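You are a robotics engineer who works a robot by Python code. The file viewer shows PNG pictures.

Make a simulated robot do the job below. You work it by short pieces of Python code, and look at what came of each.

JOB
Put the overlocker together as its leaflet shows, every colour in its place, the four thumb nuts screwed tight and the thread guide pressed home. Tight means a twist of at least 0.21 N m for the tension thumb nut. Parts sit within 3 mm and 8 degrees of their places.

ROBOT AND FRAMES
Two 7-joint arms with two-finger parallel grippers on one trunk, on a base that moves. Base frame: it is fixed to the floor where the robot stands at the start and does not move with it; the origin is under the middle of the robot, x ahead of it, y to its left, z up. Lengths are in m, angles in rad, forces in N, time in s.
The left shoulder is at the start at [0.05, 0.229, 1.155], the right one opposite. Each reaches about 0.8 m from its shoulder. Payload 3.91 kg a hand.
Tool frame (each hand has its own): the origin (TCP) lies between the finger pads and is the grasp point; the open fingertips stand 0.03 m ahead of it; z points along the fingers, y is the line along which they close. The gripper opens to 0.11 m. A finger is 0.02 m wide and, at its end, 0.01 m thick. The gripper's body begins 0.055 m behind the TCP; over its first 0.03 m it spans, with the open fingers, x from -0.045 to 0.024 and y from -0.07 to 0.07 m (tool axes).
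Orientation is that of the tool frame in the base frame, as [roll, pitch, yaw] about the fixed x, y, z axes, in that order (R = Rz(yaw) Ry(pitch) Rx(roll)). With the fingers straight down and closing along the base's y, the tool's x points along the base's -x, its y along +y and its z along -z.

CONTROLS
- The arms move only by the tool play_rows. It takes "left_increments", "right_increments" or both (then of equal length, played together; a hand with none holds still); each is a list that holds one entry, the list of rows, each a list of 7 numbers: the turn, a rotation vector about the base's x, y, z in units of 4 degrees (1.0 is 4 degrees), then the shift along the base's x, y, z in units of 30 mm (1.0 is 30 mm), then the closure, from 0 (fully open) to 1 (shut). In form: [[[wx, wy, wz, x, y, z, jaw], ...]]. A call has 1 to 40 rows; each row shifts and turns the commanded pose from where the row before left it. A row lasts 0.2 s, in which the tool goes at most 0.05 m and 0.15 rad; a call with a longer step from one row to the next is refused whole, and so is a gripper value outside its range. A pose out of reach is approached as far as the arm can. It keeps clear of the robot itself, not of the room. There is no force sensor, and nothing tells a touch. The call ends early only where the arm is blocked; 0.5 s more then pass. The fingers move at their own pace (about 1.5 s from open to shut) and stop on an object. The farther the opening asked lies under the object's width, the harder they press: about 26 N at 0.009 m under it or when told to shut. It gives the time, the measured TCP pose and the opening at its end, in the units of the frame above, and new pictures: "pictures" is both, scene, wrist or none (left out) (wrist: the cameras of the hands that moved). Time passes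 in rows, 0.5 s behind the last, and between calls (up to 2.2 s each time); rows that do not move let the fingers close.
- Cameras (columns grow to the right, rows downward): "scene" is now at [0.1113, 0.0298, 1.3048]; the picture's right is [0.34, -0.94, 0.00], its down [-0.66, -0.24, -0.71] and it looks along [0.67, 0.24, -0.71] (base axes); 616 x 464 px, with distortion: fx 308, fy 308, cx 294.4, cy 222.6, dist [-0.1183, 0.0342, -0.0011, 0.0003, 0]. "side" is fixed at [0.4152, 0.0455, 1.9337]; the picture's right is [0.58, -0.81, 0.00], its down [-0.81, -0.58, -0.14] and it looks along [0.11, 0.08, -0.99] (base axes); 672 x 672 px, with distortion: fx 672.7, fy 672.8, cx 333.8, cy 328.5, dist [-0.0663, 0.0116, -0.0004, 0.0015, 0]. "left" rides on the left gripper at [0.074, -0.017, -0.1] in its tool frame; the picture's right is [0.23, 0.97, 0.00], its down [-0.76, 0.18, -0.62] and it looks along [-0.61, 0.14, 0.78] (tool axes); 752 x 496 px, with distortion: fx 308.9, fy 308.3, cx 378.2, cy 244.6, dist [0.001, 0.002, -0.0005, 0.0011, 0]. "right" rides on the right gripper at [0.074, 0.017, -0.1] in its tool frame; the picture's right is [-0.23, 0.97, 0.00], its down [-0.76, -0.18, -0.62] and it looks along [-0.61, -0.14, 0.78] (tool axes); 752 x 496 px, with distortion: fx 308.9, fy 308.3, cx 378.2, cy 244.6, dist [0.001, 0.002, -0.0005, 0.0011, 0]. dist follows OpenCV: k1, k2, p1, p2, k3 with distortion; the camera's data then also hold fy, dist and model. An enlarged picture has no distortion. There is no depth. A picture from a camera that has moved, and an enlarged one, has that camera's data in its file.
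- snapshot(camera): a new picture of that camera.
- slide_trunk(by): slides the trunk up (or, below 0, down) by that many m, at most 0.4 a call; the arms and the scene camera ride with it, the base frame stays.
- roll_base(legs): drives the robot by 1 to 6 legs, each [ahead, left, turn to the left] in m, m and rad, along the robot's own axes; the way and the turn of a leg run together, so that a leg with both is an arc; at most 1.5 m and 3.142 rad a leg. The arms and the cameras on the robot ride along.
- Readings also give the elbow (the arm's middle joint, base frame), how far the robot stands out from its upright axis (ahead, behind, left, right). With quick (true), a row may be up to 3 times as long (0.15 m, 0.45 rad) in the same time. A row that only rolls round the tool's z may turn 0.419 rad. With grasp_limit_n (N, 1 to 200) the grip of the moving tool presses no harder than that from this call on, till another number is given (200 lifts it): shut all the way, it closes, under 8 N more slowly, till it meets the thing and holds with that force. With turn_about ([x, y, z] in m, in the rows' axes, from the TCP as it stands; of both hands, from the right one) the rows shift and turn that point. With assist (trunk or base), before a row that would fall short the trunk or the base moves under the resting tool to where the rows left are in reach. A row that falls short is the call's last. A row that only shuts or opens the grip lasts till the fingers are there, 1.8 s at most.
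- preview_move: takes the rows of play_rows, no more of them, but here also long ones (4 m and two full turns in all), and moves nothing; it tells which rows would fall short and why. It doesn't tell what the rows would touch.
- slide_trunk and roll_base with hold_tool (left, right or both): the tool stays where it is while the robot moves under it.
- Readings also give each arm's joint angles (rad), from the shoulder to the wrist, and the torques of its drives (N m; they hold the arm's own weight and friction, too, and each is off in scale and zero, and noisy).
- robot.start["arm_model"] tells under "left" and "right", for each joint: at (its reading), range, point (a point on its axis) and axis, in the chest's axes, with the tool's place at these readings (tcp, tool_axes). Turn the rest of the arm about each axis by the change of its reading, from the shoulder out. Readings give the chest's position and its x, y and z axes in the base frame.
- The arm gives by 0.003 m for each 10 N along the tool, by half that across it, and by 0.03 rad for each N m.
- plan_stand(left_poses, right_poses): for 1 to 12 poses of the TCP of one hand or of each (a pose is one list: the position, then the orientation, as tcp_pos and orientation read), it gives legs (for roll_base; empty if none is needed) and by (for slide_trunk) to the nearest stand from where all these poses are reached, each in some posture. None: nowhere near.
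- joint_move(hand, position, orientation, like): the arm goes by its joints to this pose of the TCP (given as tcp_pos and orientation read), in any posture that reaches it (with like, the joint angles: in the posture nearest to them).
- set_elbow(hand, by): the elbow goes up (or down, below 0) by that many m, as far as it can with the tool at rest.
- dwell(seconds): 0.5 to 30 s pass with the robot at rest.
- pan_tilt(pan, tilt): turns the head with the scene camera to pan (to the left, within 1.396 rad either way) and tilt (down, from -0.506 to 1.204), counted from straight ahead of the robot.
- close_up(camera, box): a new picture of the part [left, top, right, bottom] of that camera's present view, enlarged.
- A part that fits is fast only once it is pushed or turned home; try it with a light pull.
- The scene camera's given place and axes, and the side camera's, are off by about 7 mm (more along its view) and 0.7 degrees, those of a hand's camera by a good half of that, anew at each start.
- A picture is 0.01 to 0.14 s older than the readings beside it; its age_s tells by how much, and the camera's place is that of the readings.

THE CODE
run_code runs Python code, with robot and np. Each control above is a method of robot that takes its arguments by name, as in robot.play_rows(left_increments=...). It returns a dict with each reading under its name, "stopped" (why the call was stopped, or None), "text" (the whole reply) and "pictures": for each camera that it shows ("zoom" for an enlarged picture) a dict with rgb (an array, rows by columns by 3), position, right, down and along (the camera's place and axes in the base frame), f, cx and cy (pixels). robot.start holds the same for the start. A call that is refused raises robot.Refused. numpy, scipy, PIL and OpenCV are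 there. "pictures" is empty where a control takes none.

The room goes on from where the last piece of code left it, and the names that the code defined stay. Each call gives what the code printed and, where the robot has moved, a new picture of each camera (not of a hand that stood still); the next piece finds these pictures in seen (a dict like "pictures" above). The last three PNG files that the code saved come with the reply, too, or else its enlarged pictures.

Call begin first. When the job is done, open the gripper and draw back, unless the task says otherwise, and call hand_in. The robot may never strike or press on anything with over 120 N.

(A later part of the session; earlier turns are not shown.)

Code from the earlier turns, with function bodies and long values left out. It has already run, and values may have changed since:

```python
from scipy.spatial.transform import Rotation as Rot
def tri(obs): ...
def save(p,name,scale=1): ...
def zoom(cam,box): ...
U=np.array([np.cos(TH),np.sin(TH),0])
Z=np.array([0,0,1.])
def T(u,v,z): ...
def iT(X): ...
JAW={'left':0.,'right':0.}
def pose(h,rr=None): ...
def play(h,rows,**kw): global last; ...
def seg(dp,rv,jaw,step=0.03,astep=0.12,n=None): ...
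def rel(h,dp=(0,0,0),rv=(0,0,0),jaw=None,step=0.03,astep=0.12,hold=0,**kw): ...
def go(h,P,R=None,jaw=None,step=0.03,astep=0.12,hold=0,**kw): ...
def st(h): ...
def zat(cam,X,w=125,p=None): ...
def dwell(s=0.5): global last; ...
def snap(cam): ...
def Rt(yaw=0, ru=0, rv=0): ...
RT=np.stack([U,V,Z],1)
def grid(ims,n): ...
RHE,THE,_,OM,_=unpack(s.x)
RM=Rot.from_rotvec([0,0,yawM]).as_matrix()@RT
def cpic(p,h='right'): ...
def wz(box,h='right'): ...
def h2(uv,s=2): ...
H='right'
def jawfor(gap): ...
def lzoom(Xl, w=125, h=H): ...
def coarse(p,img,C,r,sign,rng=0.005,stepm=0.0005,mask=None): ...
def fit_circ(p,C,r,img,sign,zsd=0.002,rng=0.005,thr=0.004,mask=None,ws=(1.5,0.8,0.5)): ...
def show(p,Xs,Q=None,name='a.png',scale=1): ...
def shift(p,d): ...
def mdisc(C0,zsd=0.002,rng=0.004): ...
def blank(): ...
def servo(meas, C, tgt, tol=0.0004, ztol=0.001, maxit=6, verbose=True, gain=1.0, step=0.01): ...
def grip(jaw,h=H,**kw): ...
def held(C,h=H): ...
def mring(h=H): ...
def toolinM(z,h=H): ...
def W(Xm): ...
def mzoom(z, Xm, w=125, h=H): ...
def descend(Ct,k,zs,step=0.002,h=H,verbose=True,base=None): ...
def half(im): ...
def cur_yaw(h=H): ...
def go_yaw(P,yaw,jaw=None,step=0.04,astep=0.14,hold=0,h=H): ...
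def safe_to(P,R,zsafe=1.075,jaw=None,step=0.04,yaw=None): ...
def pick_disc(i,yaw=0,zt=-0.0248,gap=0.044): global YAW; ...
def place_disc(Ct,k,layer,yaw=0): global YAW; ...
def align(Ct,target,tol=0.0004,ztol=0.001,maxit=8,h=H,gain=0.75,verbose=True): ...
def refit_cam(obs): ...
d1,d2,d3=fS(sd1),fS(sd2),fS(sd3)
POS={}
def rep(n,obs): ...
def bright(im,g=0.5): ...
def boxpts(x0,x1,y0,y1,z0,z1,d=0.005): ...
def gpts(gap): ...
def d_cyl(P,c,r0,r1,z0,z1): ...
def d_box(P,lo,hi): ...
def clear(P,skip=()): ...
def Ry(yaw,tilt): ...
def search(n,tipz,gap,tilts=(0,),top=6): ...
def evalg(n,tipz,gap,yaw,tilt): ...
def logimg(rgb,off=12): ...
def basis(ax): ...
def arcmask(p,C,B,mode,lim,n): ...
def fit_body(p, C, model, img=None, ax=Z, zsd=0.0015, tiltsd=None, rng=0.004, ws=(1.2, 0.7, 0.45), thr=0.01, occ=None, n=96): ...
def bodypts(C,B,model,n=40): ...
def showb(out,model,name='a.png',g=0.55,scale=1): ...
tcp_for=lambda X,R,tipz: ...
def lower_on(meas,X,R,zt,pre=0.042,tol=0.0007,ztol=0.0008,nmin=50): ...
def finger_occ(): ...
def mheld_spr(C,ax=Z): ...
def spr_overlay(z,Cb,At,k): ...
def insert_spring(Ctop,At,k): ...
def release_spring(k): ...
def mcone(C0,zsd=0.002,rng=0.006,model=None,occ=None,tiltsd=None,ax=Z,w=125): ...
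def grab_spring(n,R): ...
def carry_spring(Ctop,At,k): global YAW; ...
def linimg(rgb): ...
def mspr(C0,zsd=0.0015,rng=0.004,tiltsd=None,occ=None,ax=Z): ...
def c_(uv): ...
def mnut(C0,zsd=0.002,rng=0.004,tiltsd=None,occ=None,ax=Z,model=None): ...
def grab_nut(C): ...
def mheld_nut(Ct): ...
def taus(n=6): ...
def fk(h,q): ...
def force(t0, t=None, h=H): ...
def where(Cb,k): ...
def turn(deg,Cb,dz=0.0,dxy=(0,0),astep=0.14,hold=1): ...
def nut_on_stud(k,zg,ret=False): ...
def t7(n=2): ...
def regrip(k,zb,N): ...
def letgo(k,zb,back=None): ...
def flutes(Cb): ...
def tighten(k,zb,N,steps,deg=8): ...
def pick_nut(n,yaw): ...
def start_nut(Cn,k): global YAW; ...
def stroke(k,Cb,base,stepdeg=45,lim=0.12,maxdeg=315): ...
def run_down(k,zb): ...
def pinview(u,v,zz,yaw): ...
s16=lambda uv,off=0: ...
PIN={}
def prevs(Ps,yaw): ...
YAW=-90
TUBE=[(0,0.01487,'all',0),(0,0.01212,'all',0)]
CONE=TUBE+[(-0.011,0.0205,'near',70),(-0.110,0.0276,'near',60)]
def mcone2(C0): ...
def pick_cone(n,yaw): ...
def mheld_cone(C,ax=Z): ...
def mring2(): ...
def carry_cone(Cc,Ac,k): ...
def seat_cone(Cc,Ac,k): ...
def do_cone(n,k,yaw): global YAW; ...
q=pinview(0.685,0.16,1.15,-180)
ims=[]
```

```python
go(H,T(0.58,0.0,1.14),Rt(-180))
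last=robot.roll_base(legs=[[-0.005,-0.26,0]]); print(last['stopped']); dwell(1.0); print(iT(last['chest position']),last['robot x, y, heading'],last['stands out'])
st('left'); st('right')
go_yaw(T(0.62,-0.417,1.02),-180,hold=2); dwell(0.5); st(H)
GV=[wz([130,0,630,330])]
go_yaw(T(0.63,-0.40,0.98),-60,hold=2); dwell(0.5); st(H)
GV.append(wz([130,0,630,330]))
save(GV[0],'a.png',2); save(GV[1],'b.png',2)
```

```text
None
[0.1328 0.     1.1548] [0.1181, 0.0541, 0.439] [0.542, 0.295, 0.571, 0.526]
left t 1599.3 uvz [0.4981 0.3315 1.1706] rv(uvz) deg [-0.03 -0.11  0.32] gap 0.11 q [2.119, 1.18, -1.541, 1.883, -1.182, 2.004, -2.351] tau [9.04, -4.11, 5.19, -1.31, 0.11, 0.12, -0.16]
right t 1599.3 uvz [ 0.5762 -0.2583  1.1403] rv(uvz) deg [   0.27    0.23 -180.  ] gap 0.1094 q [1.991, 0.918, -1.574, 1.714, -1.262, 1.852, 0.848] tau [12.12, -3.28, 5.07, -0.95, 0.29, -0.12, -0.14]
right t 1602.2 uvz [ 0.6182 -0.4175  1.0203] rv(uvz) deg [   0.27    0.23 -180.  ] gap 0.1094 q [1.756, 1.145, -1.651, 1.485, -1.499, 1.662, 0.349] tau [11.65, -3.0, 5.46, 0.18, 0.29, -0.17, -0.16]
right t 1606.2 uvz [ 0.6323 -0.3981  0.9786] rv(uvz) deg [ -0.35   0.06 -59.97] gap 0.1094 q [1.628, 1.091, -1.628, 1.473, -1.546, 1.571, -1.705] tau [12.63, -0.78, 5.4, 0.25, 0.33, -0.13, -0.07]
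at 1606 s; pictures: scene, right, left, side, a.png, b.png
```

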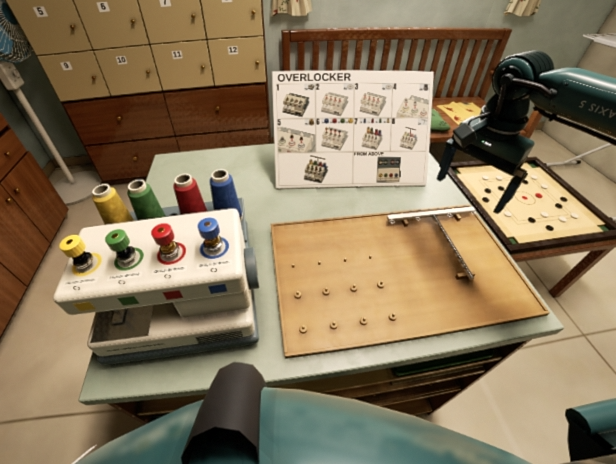

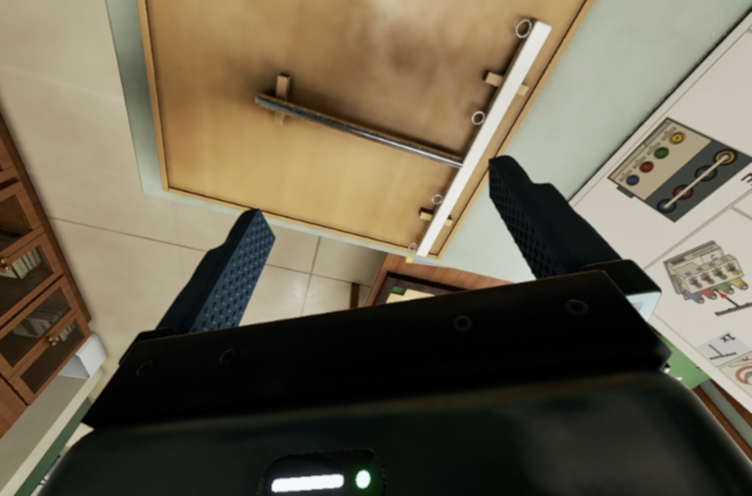

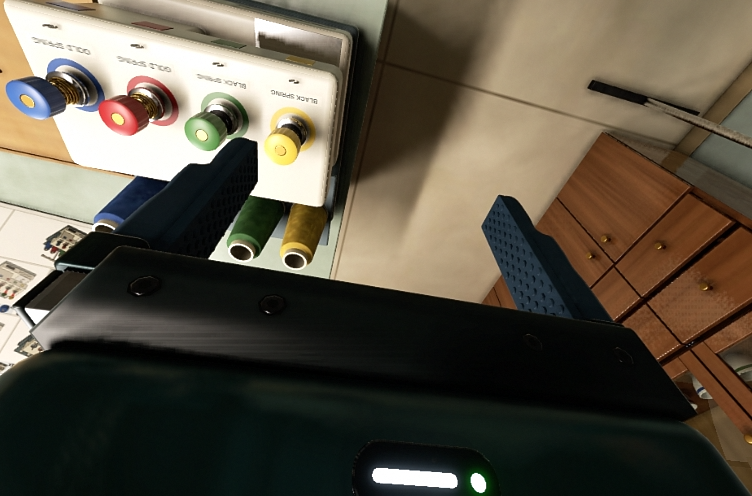

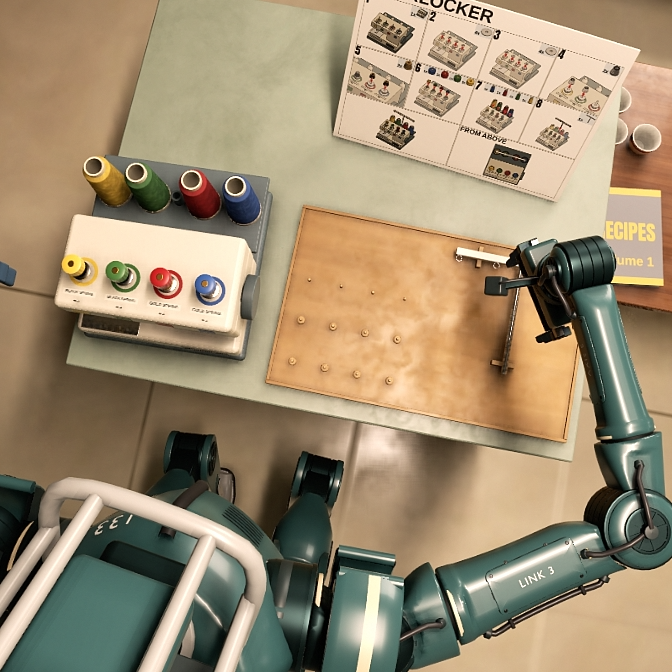

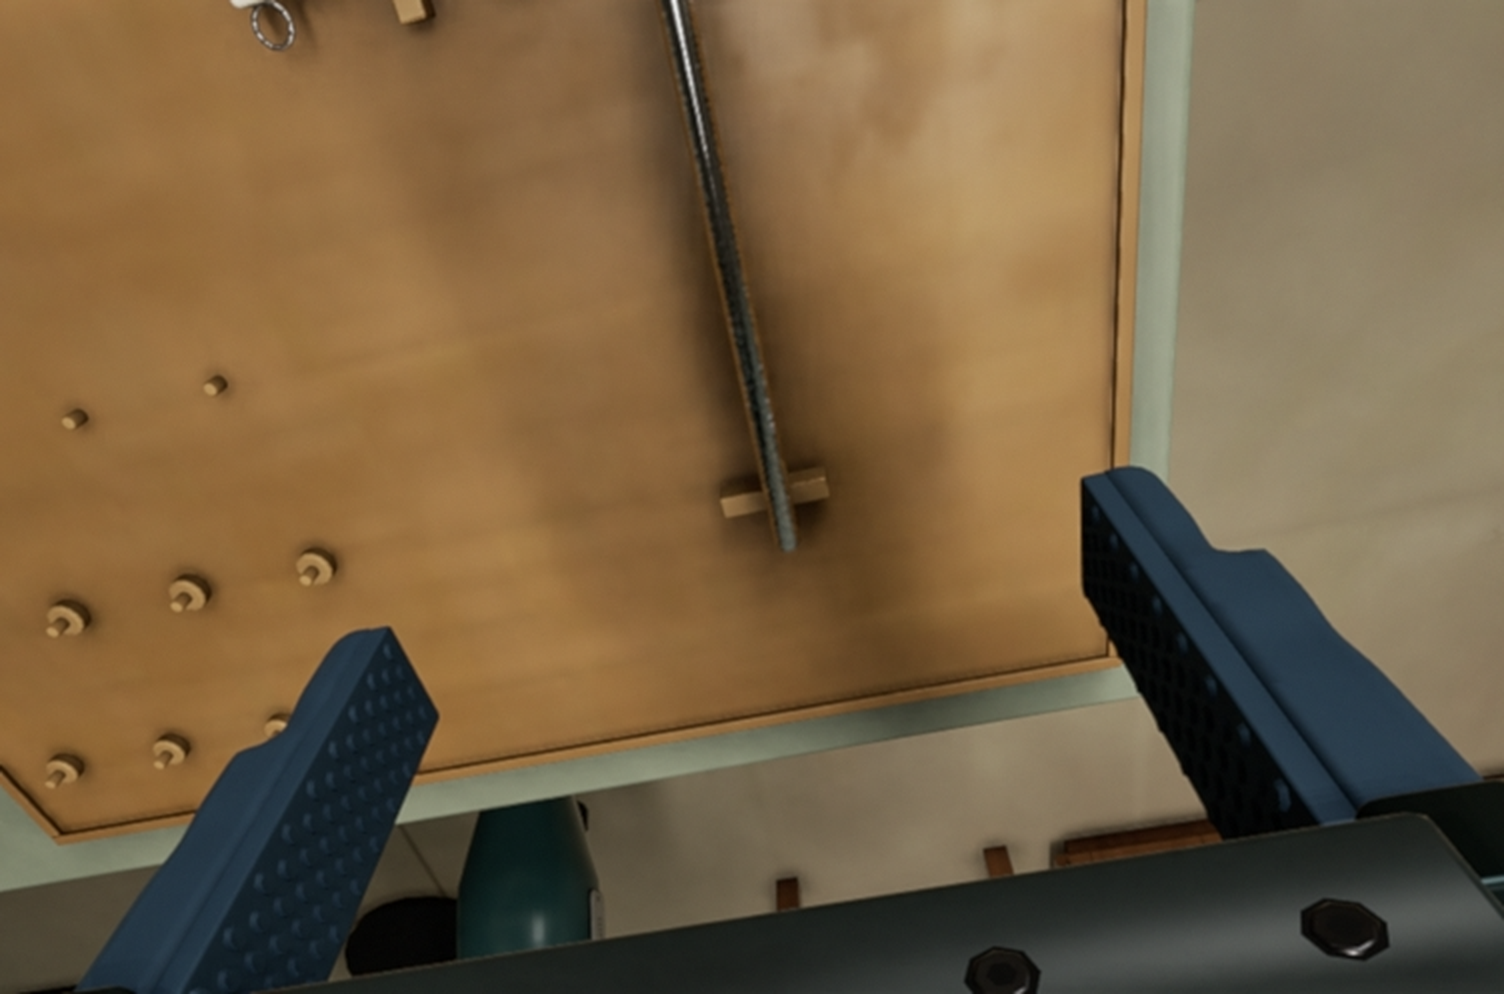

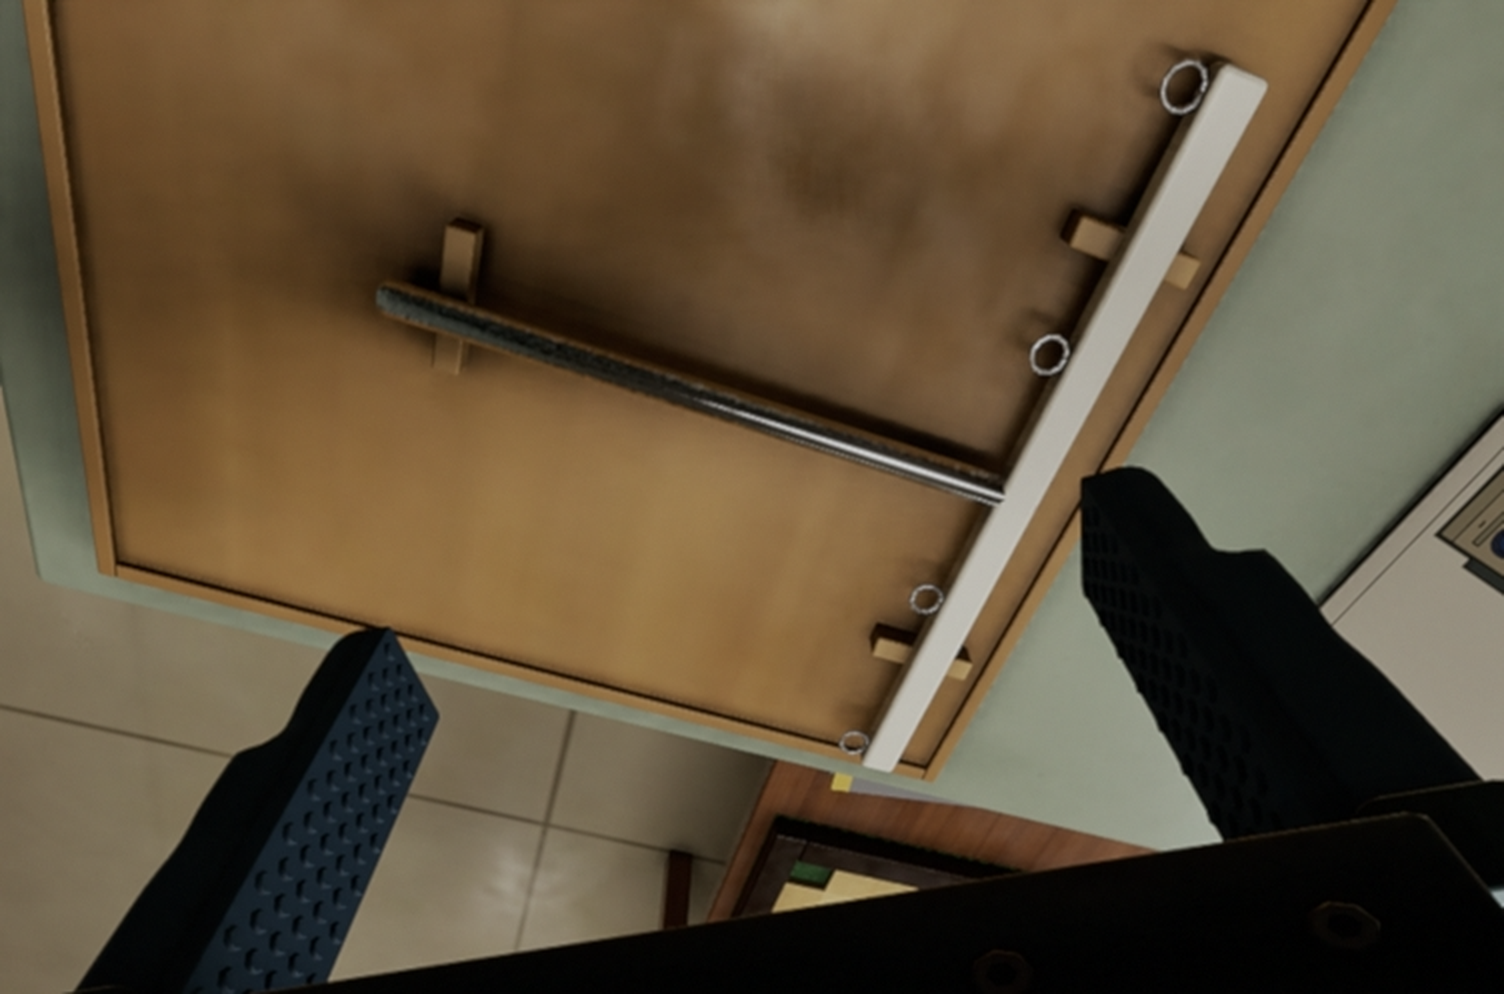

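```python
G={}
for n,a,b in [('e1',(179,118),(1184,86)),('e2',(293,140),(1050,355)),('e3',(438,169),(926,599)),('e4',(553,192),(853,742)),('c1',(171,106),(1228,66)),('c2',(174,86),(1267,87)),('c3',(569,182),(864,768)),('c4',(571,163),(891,771)),('tip',(315,470),(378,297))]:
    X,e=tri([(d3,a),(GV[1],h2(b))]); G[n]=X; print(n,iT(X)*1000,e)
print(tri([(GV[0],h2((272,26))),(GV[1],h2((1184,86)))])[0]@RT*1000, tri([(GV[0],h2((787,549))),(GV[1],h2((378,297)))])[0]@RT*1000)
print(tri([(GV[0],h2((1107,656))),(GV[1],h2((116,563)))])[0]@RT*1000,'tray inner corner')
p=cpic(snap(H)); qa=cpic(zat(H,G['tip']+0.01*U,100,p)); qb=cpic(zat(H,(G['e2']+G['e3'])/2,125,p))
save(grid([bright(qa['rgb'],0.7),qb['rgb']],2),'a.png')
```

```text
e1 [ 717.173  -309.3284  808.7212] [0.0002, 0.0002]
e2 [ 716.9069 -375.1063  807.2972] [0.0004, 0.0004]
e3 [ 717.1338 -460.7249  801.629 ] [0.0, 0.0]
e4 [ 715.8659 -527.3532  801.3536] [0.0001, 0.0001]
c1 [ 722.0092 -303.1308  814.6471] [0.0003, 0.0003]
c2 [ 735.0783 -303.636   810.4133] [0.0003, 0.0003]
c3 [ 721.6385 -533.1319  808.2735] [0.0002, 0.0002]
c4 [ 733.6625 -533.9807  805.0523] [0.0001, 0.0001]
tip [ 533.4056 -415.059   806.1411] [0.0004, 0.0004]
[ 718.2763 -309.4516  803.9176] [ 533.1689 -414.7877  805.7815]
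[ 444.4248 -536.4189  788.9581] tray inner corner
at 1606 s; pictures: a.png
```

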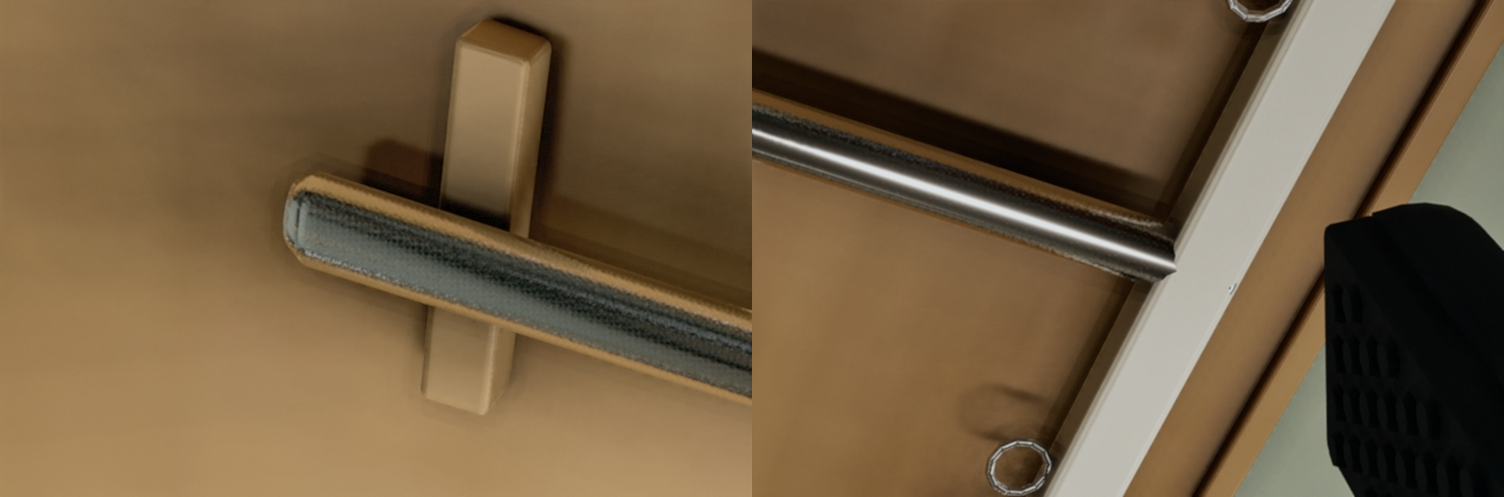

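```python
GT=T(0.5333,-0.4149,0.8040); GJ=T(0.722,-0.4184,0.8040); gd=(GJ-GT)/np.linalg.norm(GJ-GT)
GP=GT+gd*0.098
YAW=-181; go_yaw(GP+[0,0,0.15],YAW,jaw=jawfor(0.036)); go(H,GP+[0,0,0.05],Rt(YAW),step=0.02,hold=2)
go(H,GP+[0,0,0.021],Rt(YAW),step=0.008,hold=2); go(H,GP+[0,0,0.021],Rt(YAW),step=0.008,hold=2); st(H)
def line(a,b,n=40): return np.linspace(a,b,n)
P=pose(H)[0]; q=lzoom(GP-P,250); side=np.cross(Z,gd)
show(q,[line(GT-P+side*0.0055,GJ-P+side*0.0055),line(GT-P-side*0.0055,GJ-P-side*0.0055)],None,'a.png',1.6)
save(zat('scene',GP,110),'b.png',1.3)
```

```text
right t 1613.9 uvz [ 0.6321 -0.417   0.8254] rv(uvz) deg [ -0.36   0.06 179.08] gap 0.0355 q [1.3, 1.04, -1.632, 1.326, -1.639, 1.25, 0.328] tau [12.05, 2.02, 5.12, 0.94, 0.37, -0.17, -0.21]
at 1614 s; pictures: scene, right, side, a.png, b.png
```

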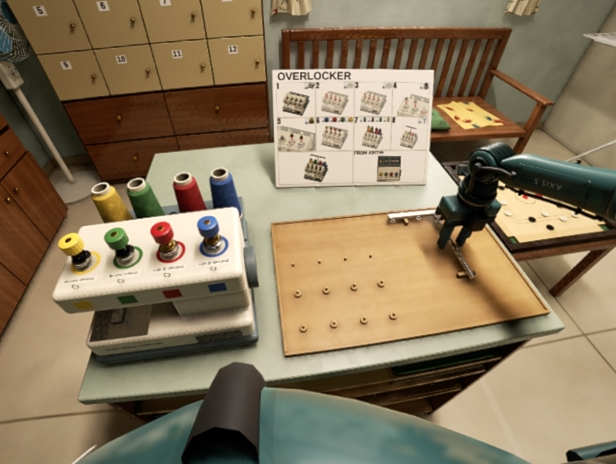

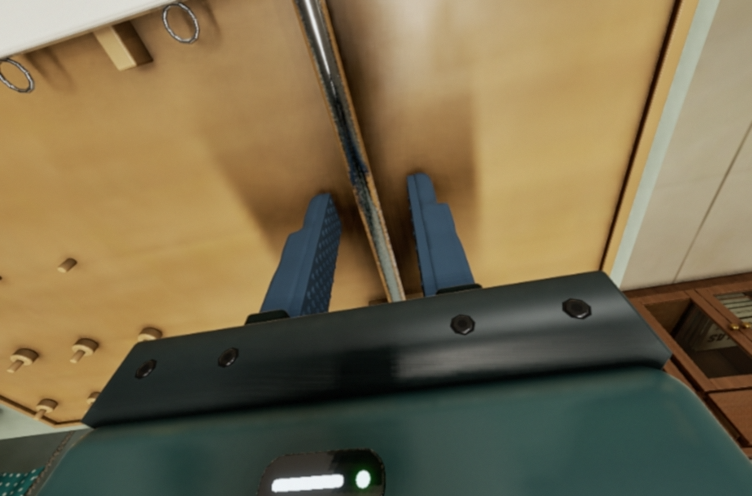

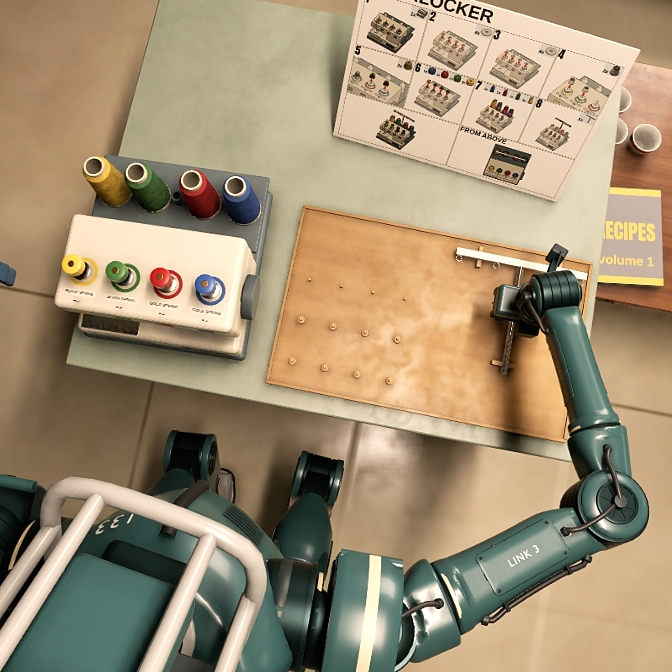

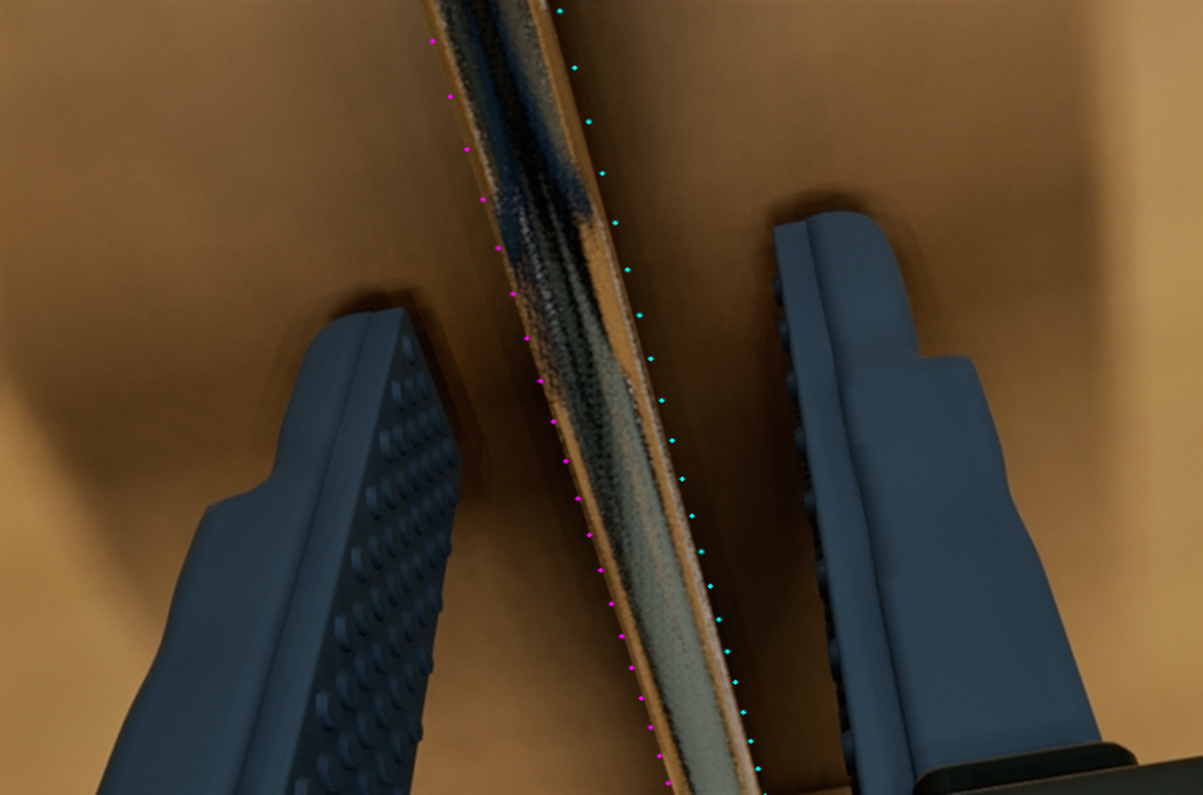

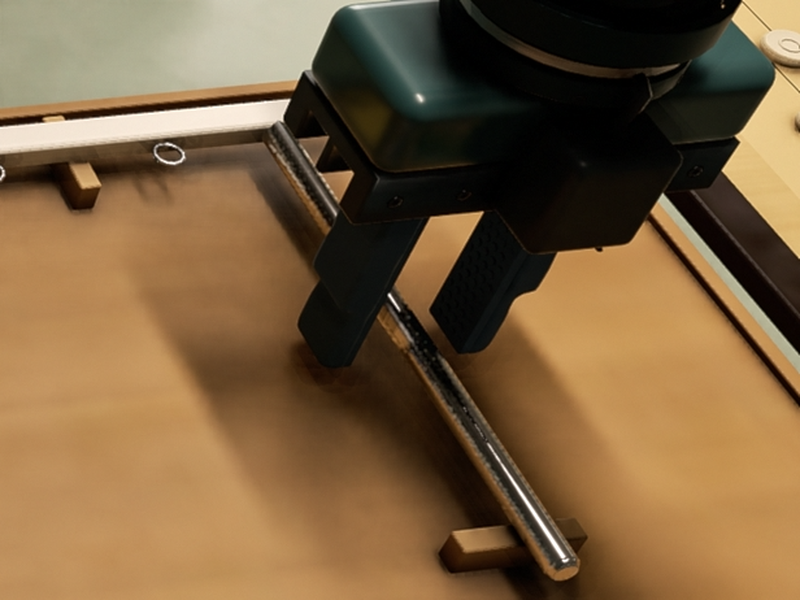

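```python
rel(H,[0,0,-0.002],hold=2)
grip(1.0,grasp_limit_n=26); dwell(0.5); st(H)
P,Rn=pose(H); gT_t=Rn.T@(GT-P); gJ_t=Rn.T@(GJ-P); print(gT_t,gJ_t)
rel(H,[0,0,0.015],step=0.004); rel(H,[0,0,0.17],step=0.02,hold=1); st(H)
def rows_to(h,wps,step=0.025,astep=0.1):
    p,R0=pose(h); rows=[]
    for P_,R_ in wps:
        rows+=seg(P_-p,Rot.from_matrix(R_@R0.T).as_rotvec(),JAW[h],step,astep); p,R0=P_,R_
    return [[float(x) for x in r_] for r_ in rows]
RH=Rot.from_rotvec(U*np.pi/2).as_matrix()@Rt(-90); print(RT.T@RH)
HP=T(0.52,-0.12,1.0)
print(robot.preview_move(right_increments=[rows_to(H,[(T(0.55,-0.30,1.02),Rt(-90)),(HP,RH)],0.045,0.14)])['text'])
```

```text
right t 1616.1 uvz [ 0.6329 -0.4178  0.822 ] rv(uvz) deg [ -0.36   0.06 179.08] gap 0.009 q [1.295, 1.037, -1.632, 1.323, -1.639, 1.244, 0.326] tau [12.76, 1.59, 4.83, 0.44, 0.22, -0.08, -0.16]
[-0.0997 -0.0013  0.0176] [ 0.0891 -0.0008  0.0184]
right t 1619.5 uvz [ 0.6303 -0.4172  1.0084] rv(uvz) deg [ -0.18   0.05 179.08] gap 0.009 q [1.623, 1.117, -1.517, 1.445, -1.562, 1.674, 0.354] tau [13.08, -1.72, 5.46, 0.36, 0.25, -0.19, -0.12]
[[ 0.  1.  0.]
 [ 0. -0.  1.]
 [ 1. -0. -0.]]
every row is in reach
at 1620 s; pictures: scene, right, side
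```

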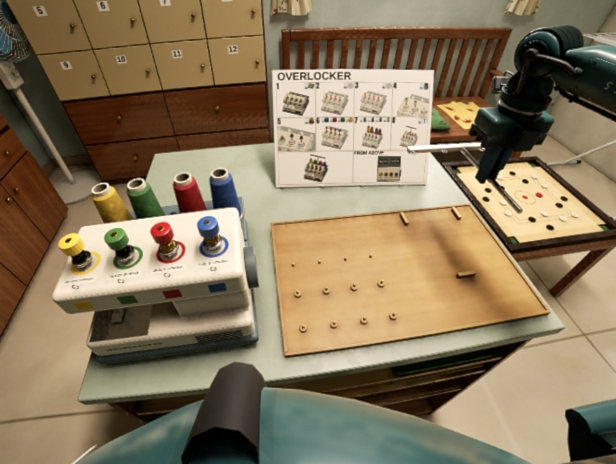

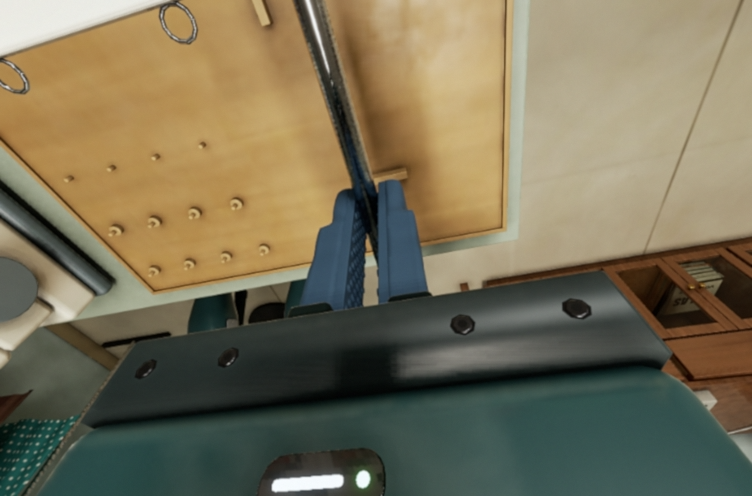

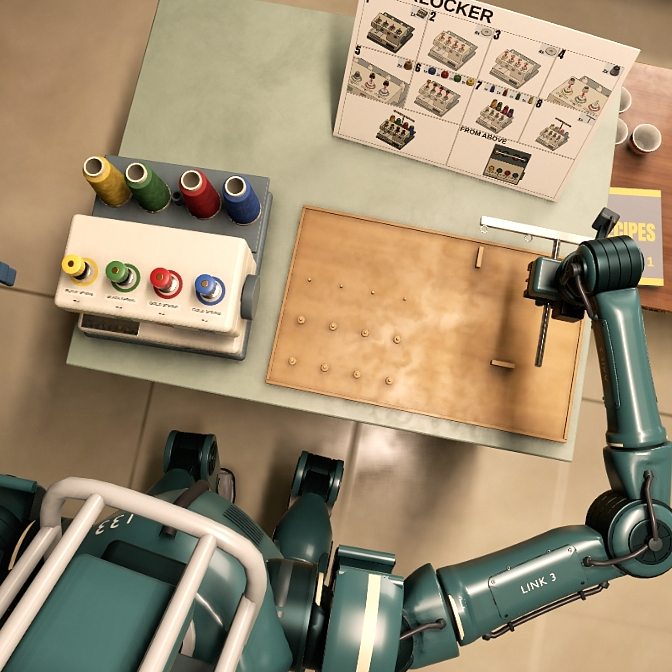

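```python
play(H,rows_to(H,[(T(0.55,-0.30,1.02),Rt(-90)),(HP,RH)],0.025,0.08)+[[0]*6+[1.0]]*2); st(H); print(last['right_elbow']@RT)
P,Rn=pose(H); Jw=P+Rn@(gJ_t*[1,0,1]); Tw=P+Rn@(gT_t*[1,0,1]); print('T',iT(Jw),'tip',iT(Tw))
L='left'
go(L,T(0.50,0.20,1.20),Rt(0),jaw=jawfor(0.05)); go(L,Jw+[0,0,0.105],Rt(0),hold=2); dwell(0.5); st(L)
NATL=snap('left')
qL=cpic(zoom('left',[130,0,630,330]),L)
def guide_pts(J,rod,bar):
    nrm=np.cross(bar,rod); out=[]
    for a in(-0.006,0.006):
        out.append(line(J+rod*0.012+nrm*a-bar*0.115,J+rod*0.012+nrm*a+bar*0.115,47))
    return [np.concatenate(out),line(J,J-rod*0.1887,20),np.array([J-rod*0.005+bar*y for y in(-0.108,-0.042,0.042,0.108)])]
show(qL,guide_pts(Jw,Rn[:,0],Rn[:,1]),None,'a.png',2)
```

```text
right t 1628.3 uvz [ 0.5211 -0.1201  0.9987] rv(uvz) deg [ 69.28  69.11 -69.26] gap 0.009 q [0.899, 1.155, -1.285, 1.932, -0.155, 0.806, -1.874] tau [10.15, 3.51, 5.45, 3.04, 1.08, 0.23, -0.11]
[ 0.3011 -0.5037  1.0731]
T [ 0.5209 -0.1016  1.0877] tip [ 0.5213 -0.1027  0.899 ]
left t 1633.8 uvz [ 0.5207 -0.1013  1.1945] rv(uvz) deg [-0.09  0.06 -0.08] gap 0.0501 q [2.169, -0.099, -1.581, 1.203, -0.986, 1.712, -1.812] tau [12.39, 5.13, 4.89, -2.58, 0.07, 0.11, -0.14]
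at 1634 s; pictures: scene, right, left, side, a.png
```

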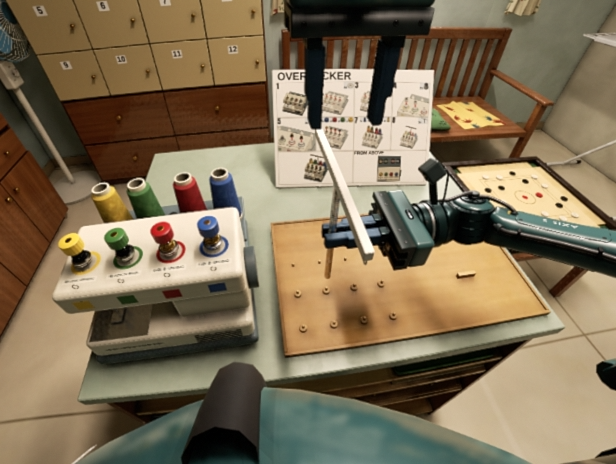

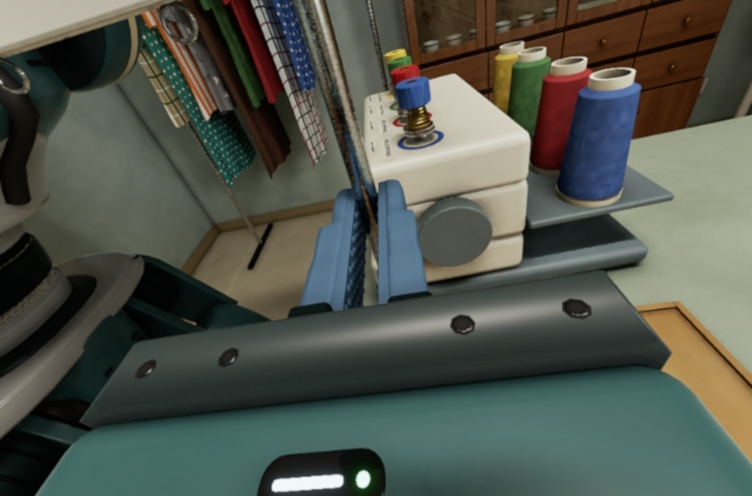

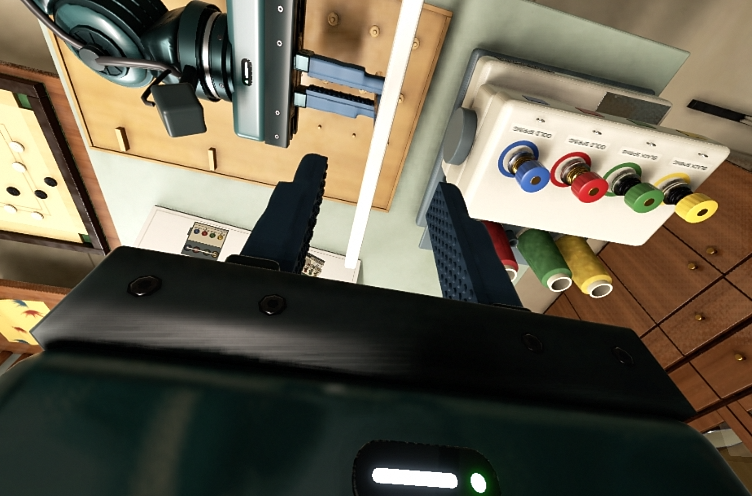

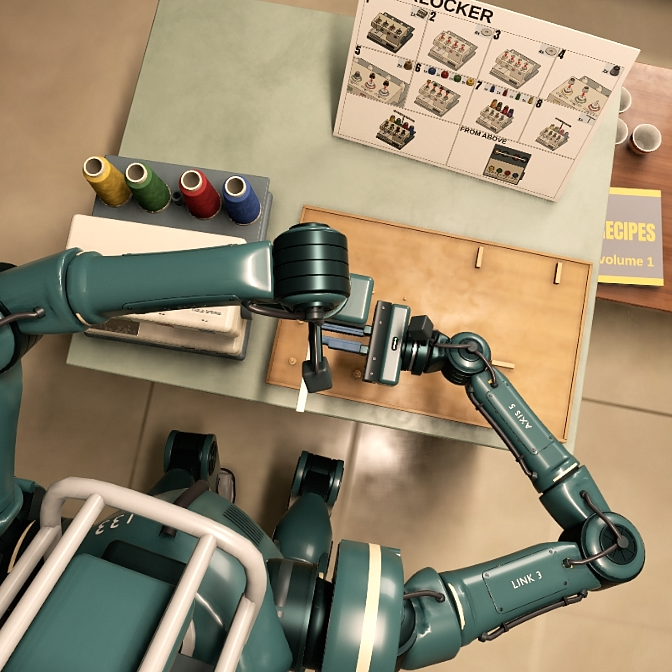

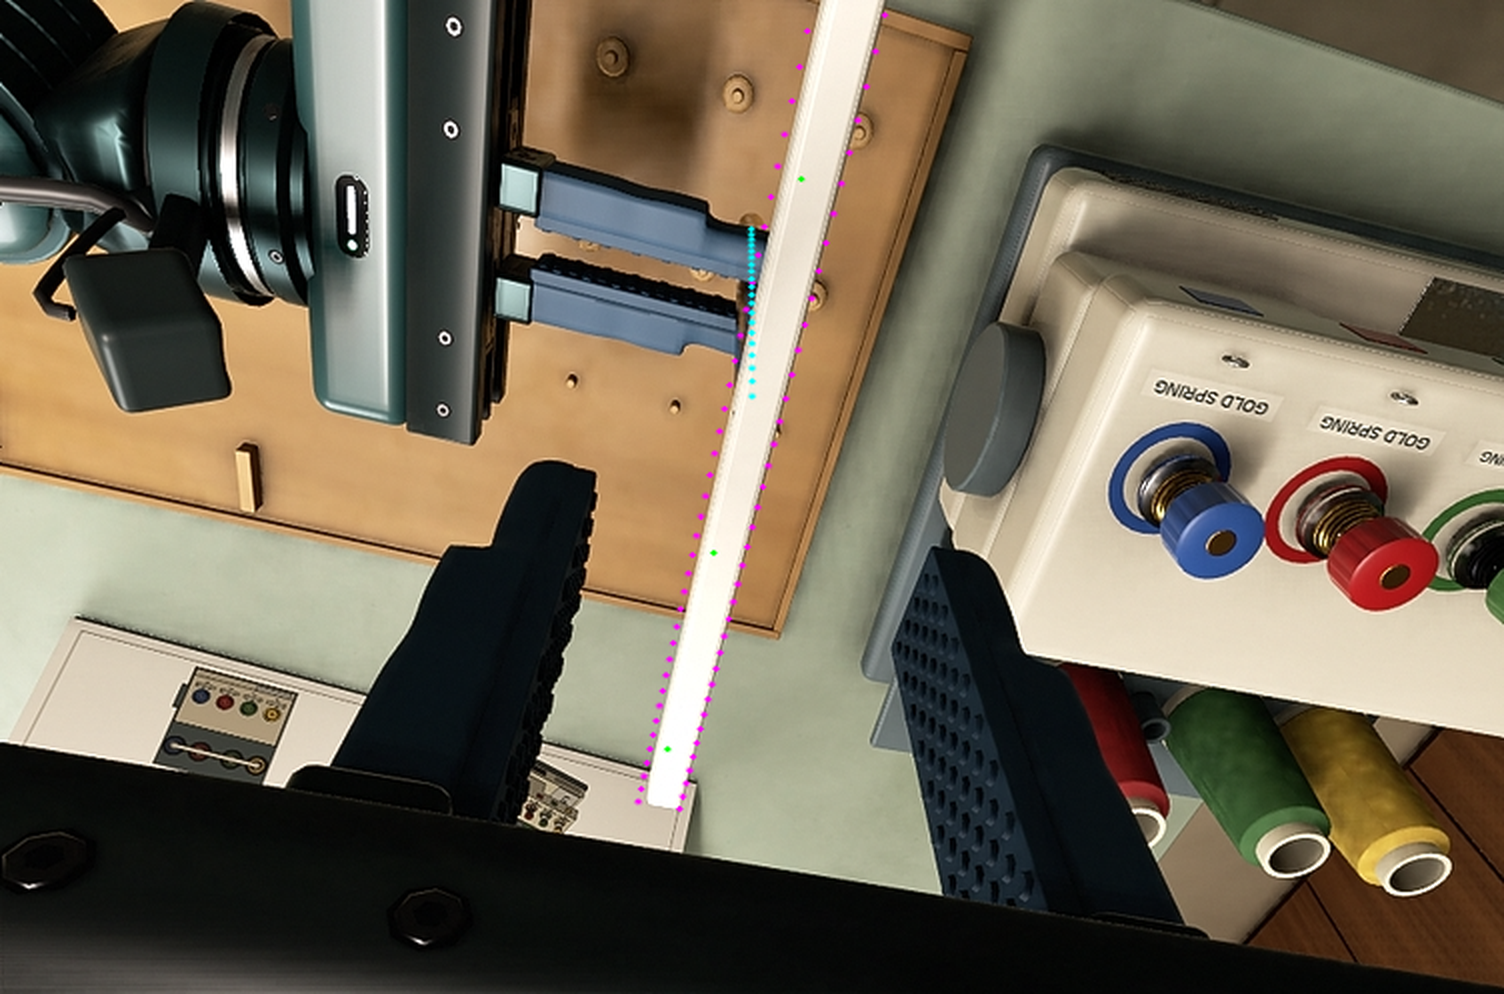

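```python
st('left'); st('right')
print([k for k in last.keys()])
print(JAW)
```

```text
left t 1633.8 uvz [ 0.5207 -0.1013  1.1945] rv(uvz) deg [-0.09  0.06 -0.08] gap 0.0501 q [2.169, -0.099, -1.581, 1.203, -0.986, 1.712, -1.812] tau [12.39, 5.13, 4.89, -2.58, 0.07, 0.11, -0.14]
right t 1633.8 uvz [ 0.521  -0.1192  0.9992] rv(uvz) deg [ 69.22  69.13 -69.23] gap 0.009 q [0.894, 1.154, -1.285, 1.929, -0.155, 0.806, -1.88] tau [9.86, 3.29, 5.12, 2.94, 1.12, 0.24, -0.17]
['stopped', 'text', 'time', 'left_tcp_pos', 'left_orientation', 'left_finger_gap', 'left_joint angles', 'left_joint torques', 'left_elbow', 'right_tcp_pos', 'right_orientation', 'right_finger_gap', 'right_joint angles', 'right_joint torques', 'right_elbow', 'trunk travel left (down, up)', 'robot x, y, heading', 'stands out', 'chest position', 'chest axes', 'head pan, tilt', 'pictures']
{'left': 0.5454545454545454, 'right': 1.0}
at 1634 s; pictures: none, as the robot has not moved
```

```python
pl=snap('left'); ps=snap('scene'); pr=snap('right')
G=guide_pts(Jw,Z,U)
show(cpic(pl,'left'),G,name='a.png',scale=1.5)
save(ps['rgb'],'b.png',1.5); save(pr['rgb'],'c.png',1.2)
print(iT(Jw),iT(Tw), last['trunk travel left (down, up)'], last['robot x, y, heading'], last['chest position'])
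```

```text
[ 0.5209 -0.1016  1.0877] [ 0.5213 -0.1027  0.899 ] [-0.377, 0.126] [0.1181, 0.0541, 0.439] [0.1194, 0.0568, 1.1578]
at 1634 s; pictures: a.png, b.png, c.png
```

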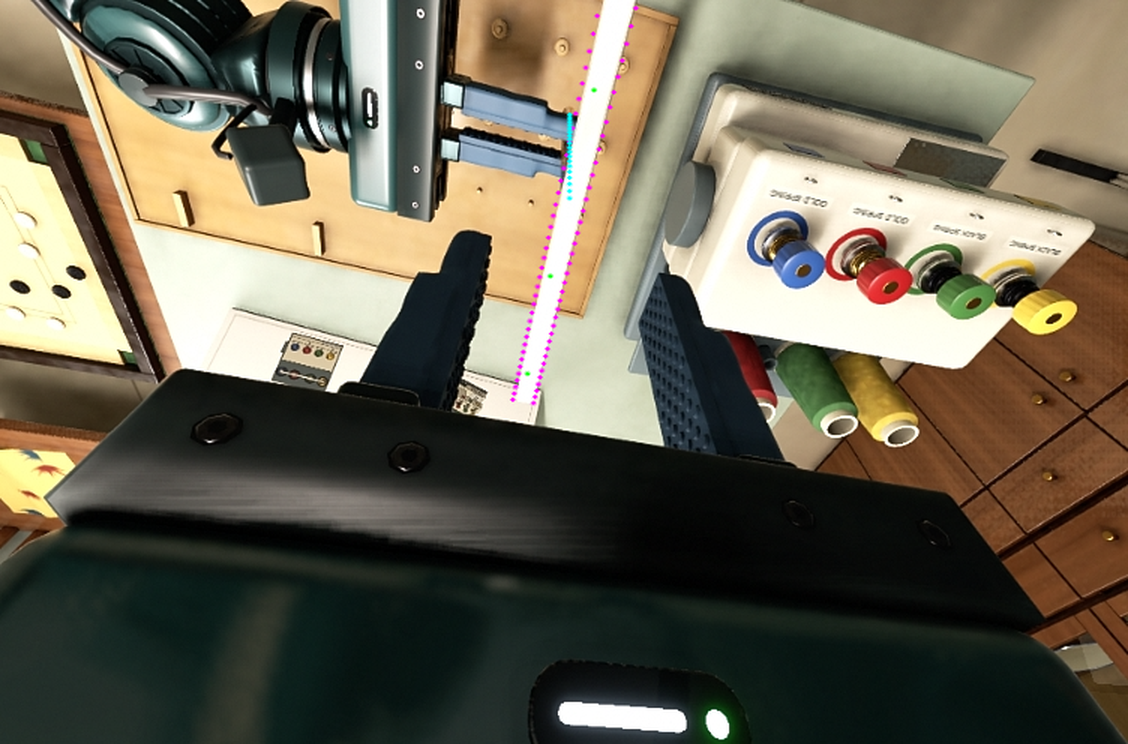

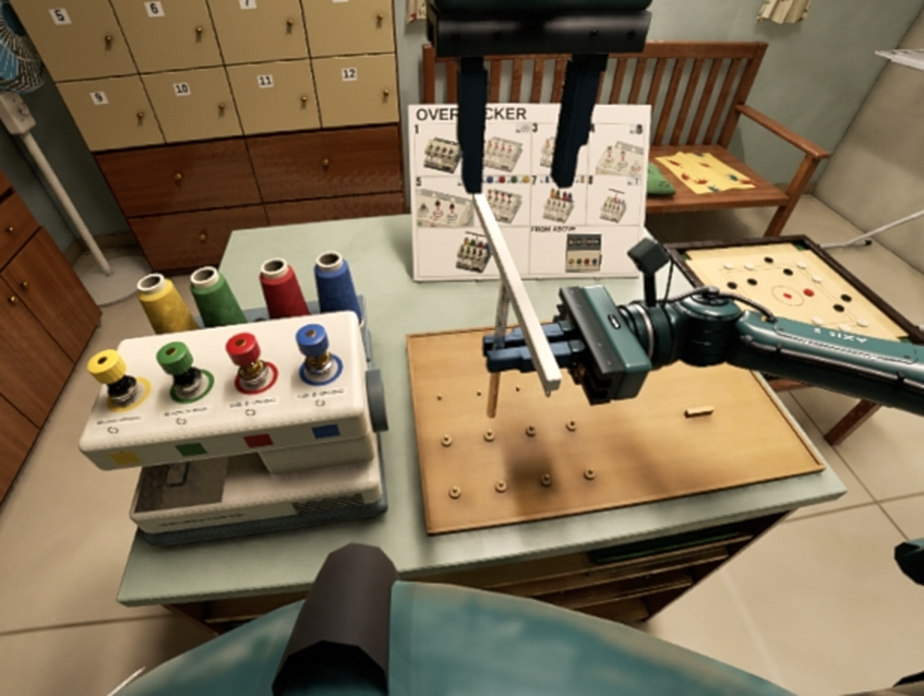

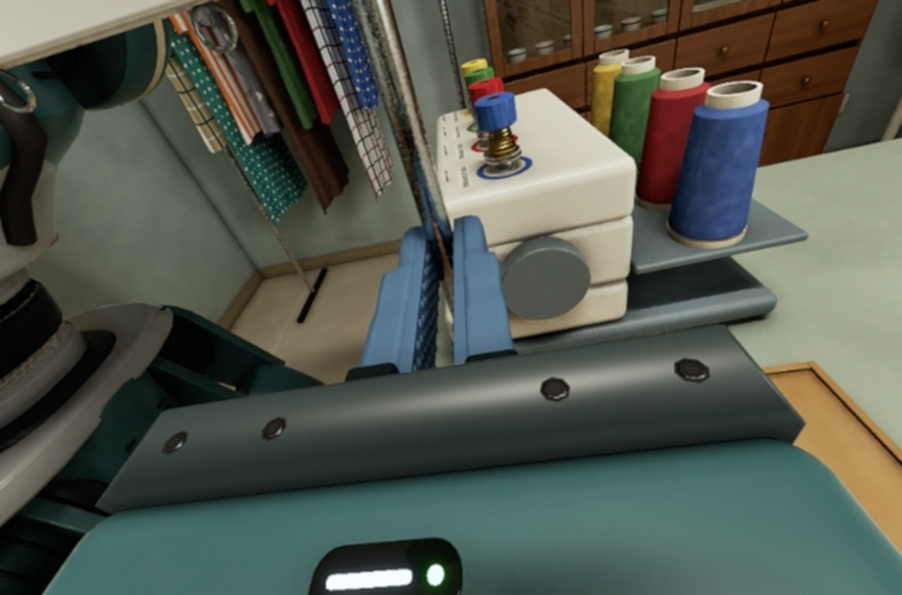

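```python
j=iT(Jw)
go(L,T(j[0],j[1]+0.0005,j[2]+0.05),Rt(0),step=0.02)
go(L,T(j[0],j[1]+0.0005,j[2]+0.011),Rt(0),jaw=jawfor(0.03),step=0.012,hold=2)
st(L); st('right')
pl=snap('left'); ps=snap('scene')
show(cpic(pl,'left'),G,name='a.png',scale=1.5)
z=zat('scene',Jw,w=200,p=ps); save(z['rgb'],'b.png',1.5)
```

```text
left t 1636.1 uvz [ 0.52   -0.1013  1.0989] rv(uvz) deg [-0.09  0.06 -0.08] gap 0.03 q [2.047, -0.061, -1.691, 1.403, -1.077, 1.513, -1.73] tau [12.28, 3.92, 5.7, -2.74, 0.1, 0.13, -0.12]
right t 1636.1 uvz [ 0.5211 -0.1191  0.9993] rv(uvz) deg [ 69.29  69.26 -69.29] gap 0.009 q [0.895, 1.154, -1.285, 1.932, -0.155, 0.806, -1.878] tau [9.61, 3.2, 5.45, 2.96, 1.09, 0.23, -0.18]
at 1636 s; pictures: scene, left, side, a.png, b.png
```

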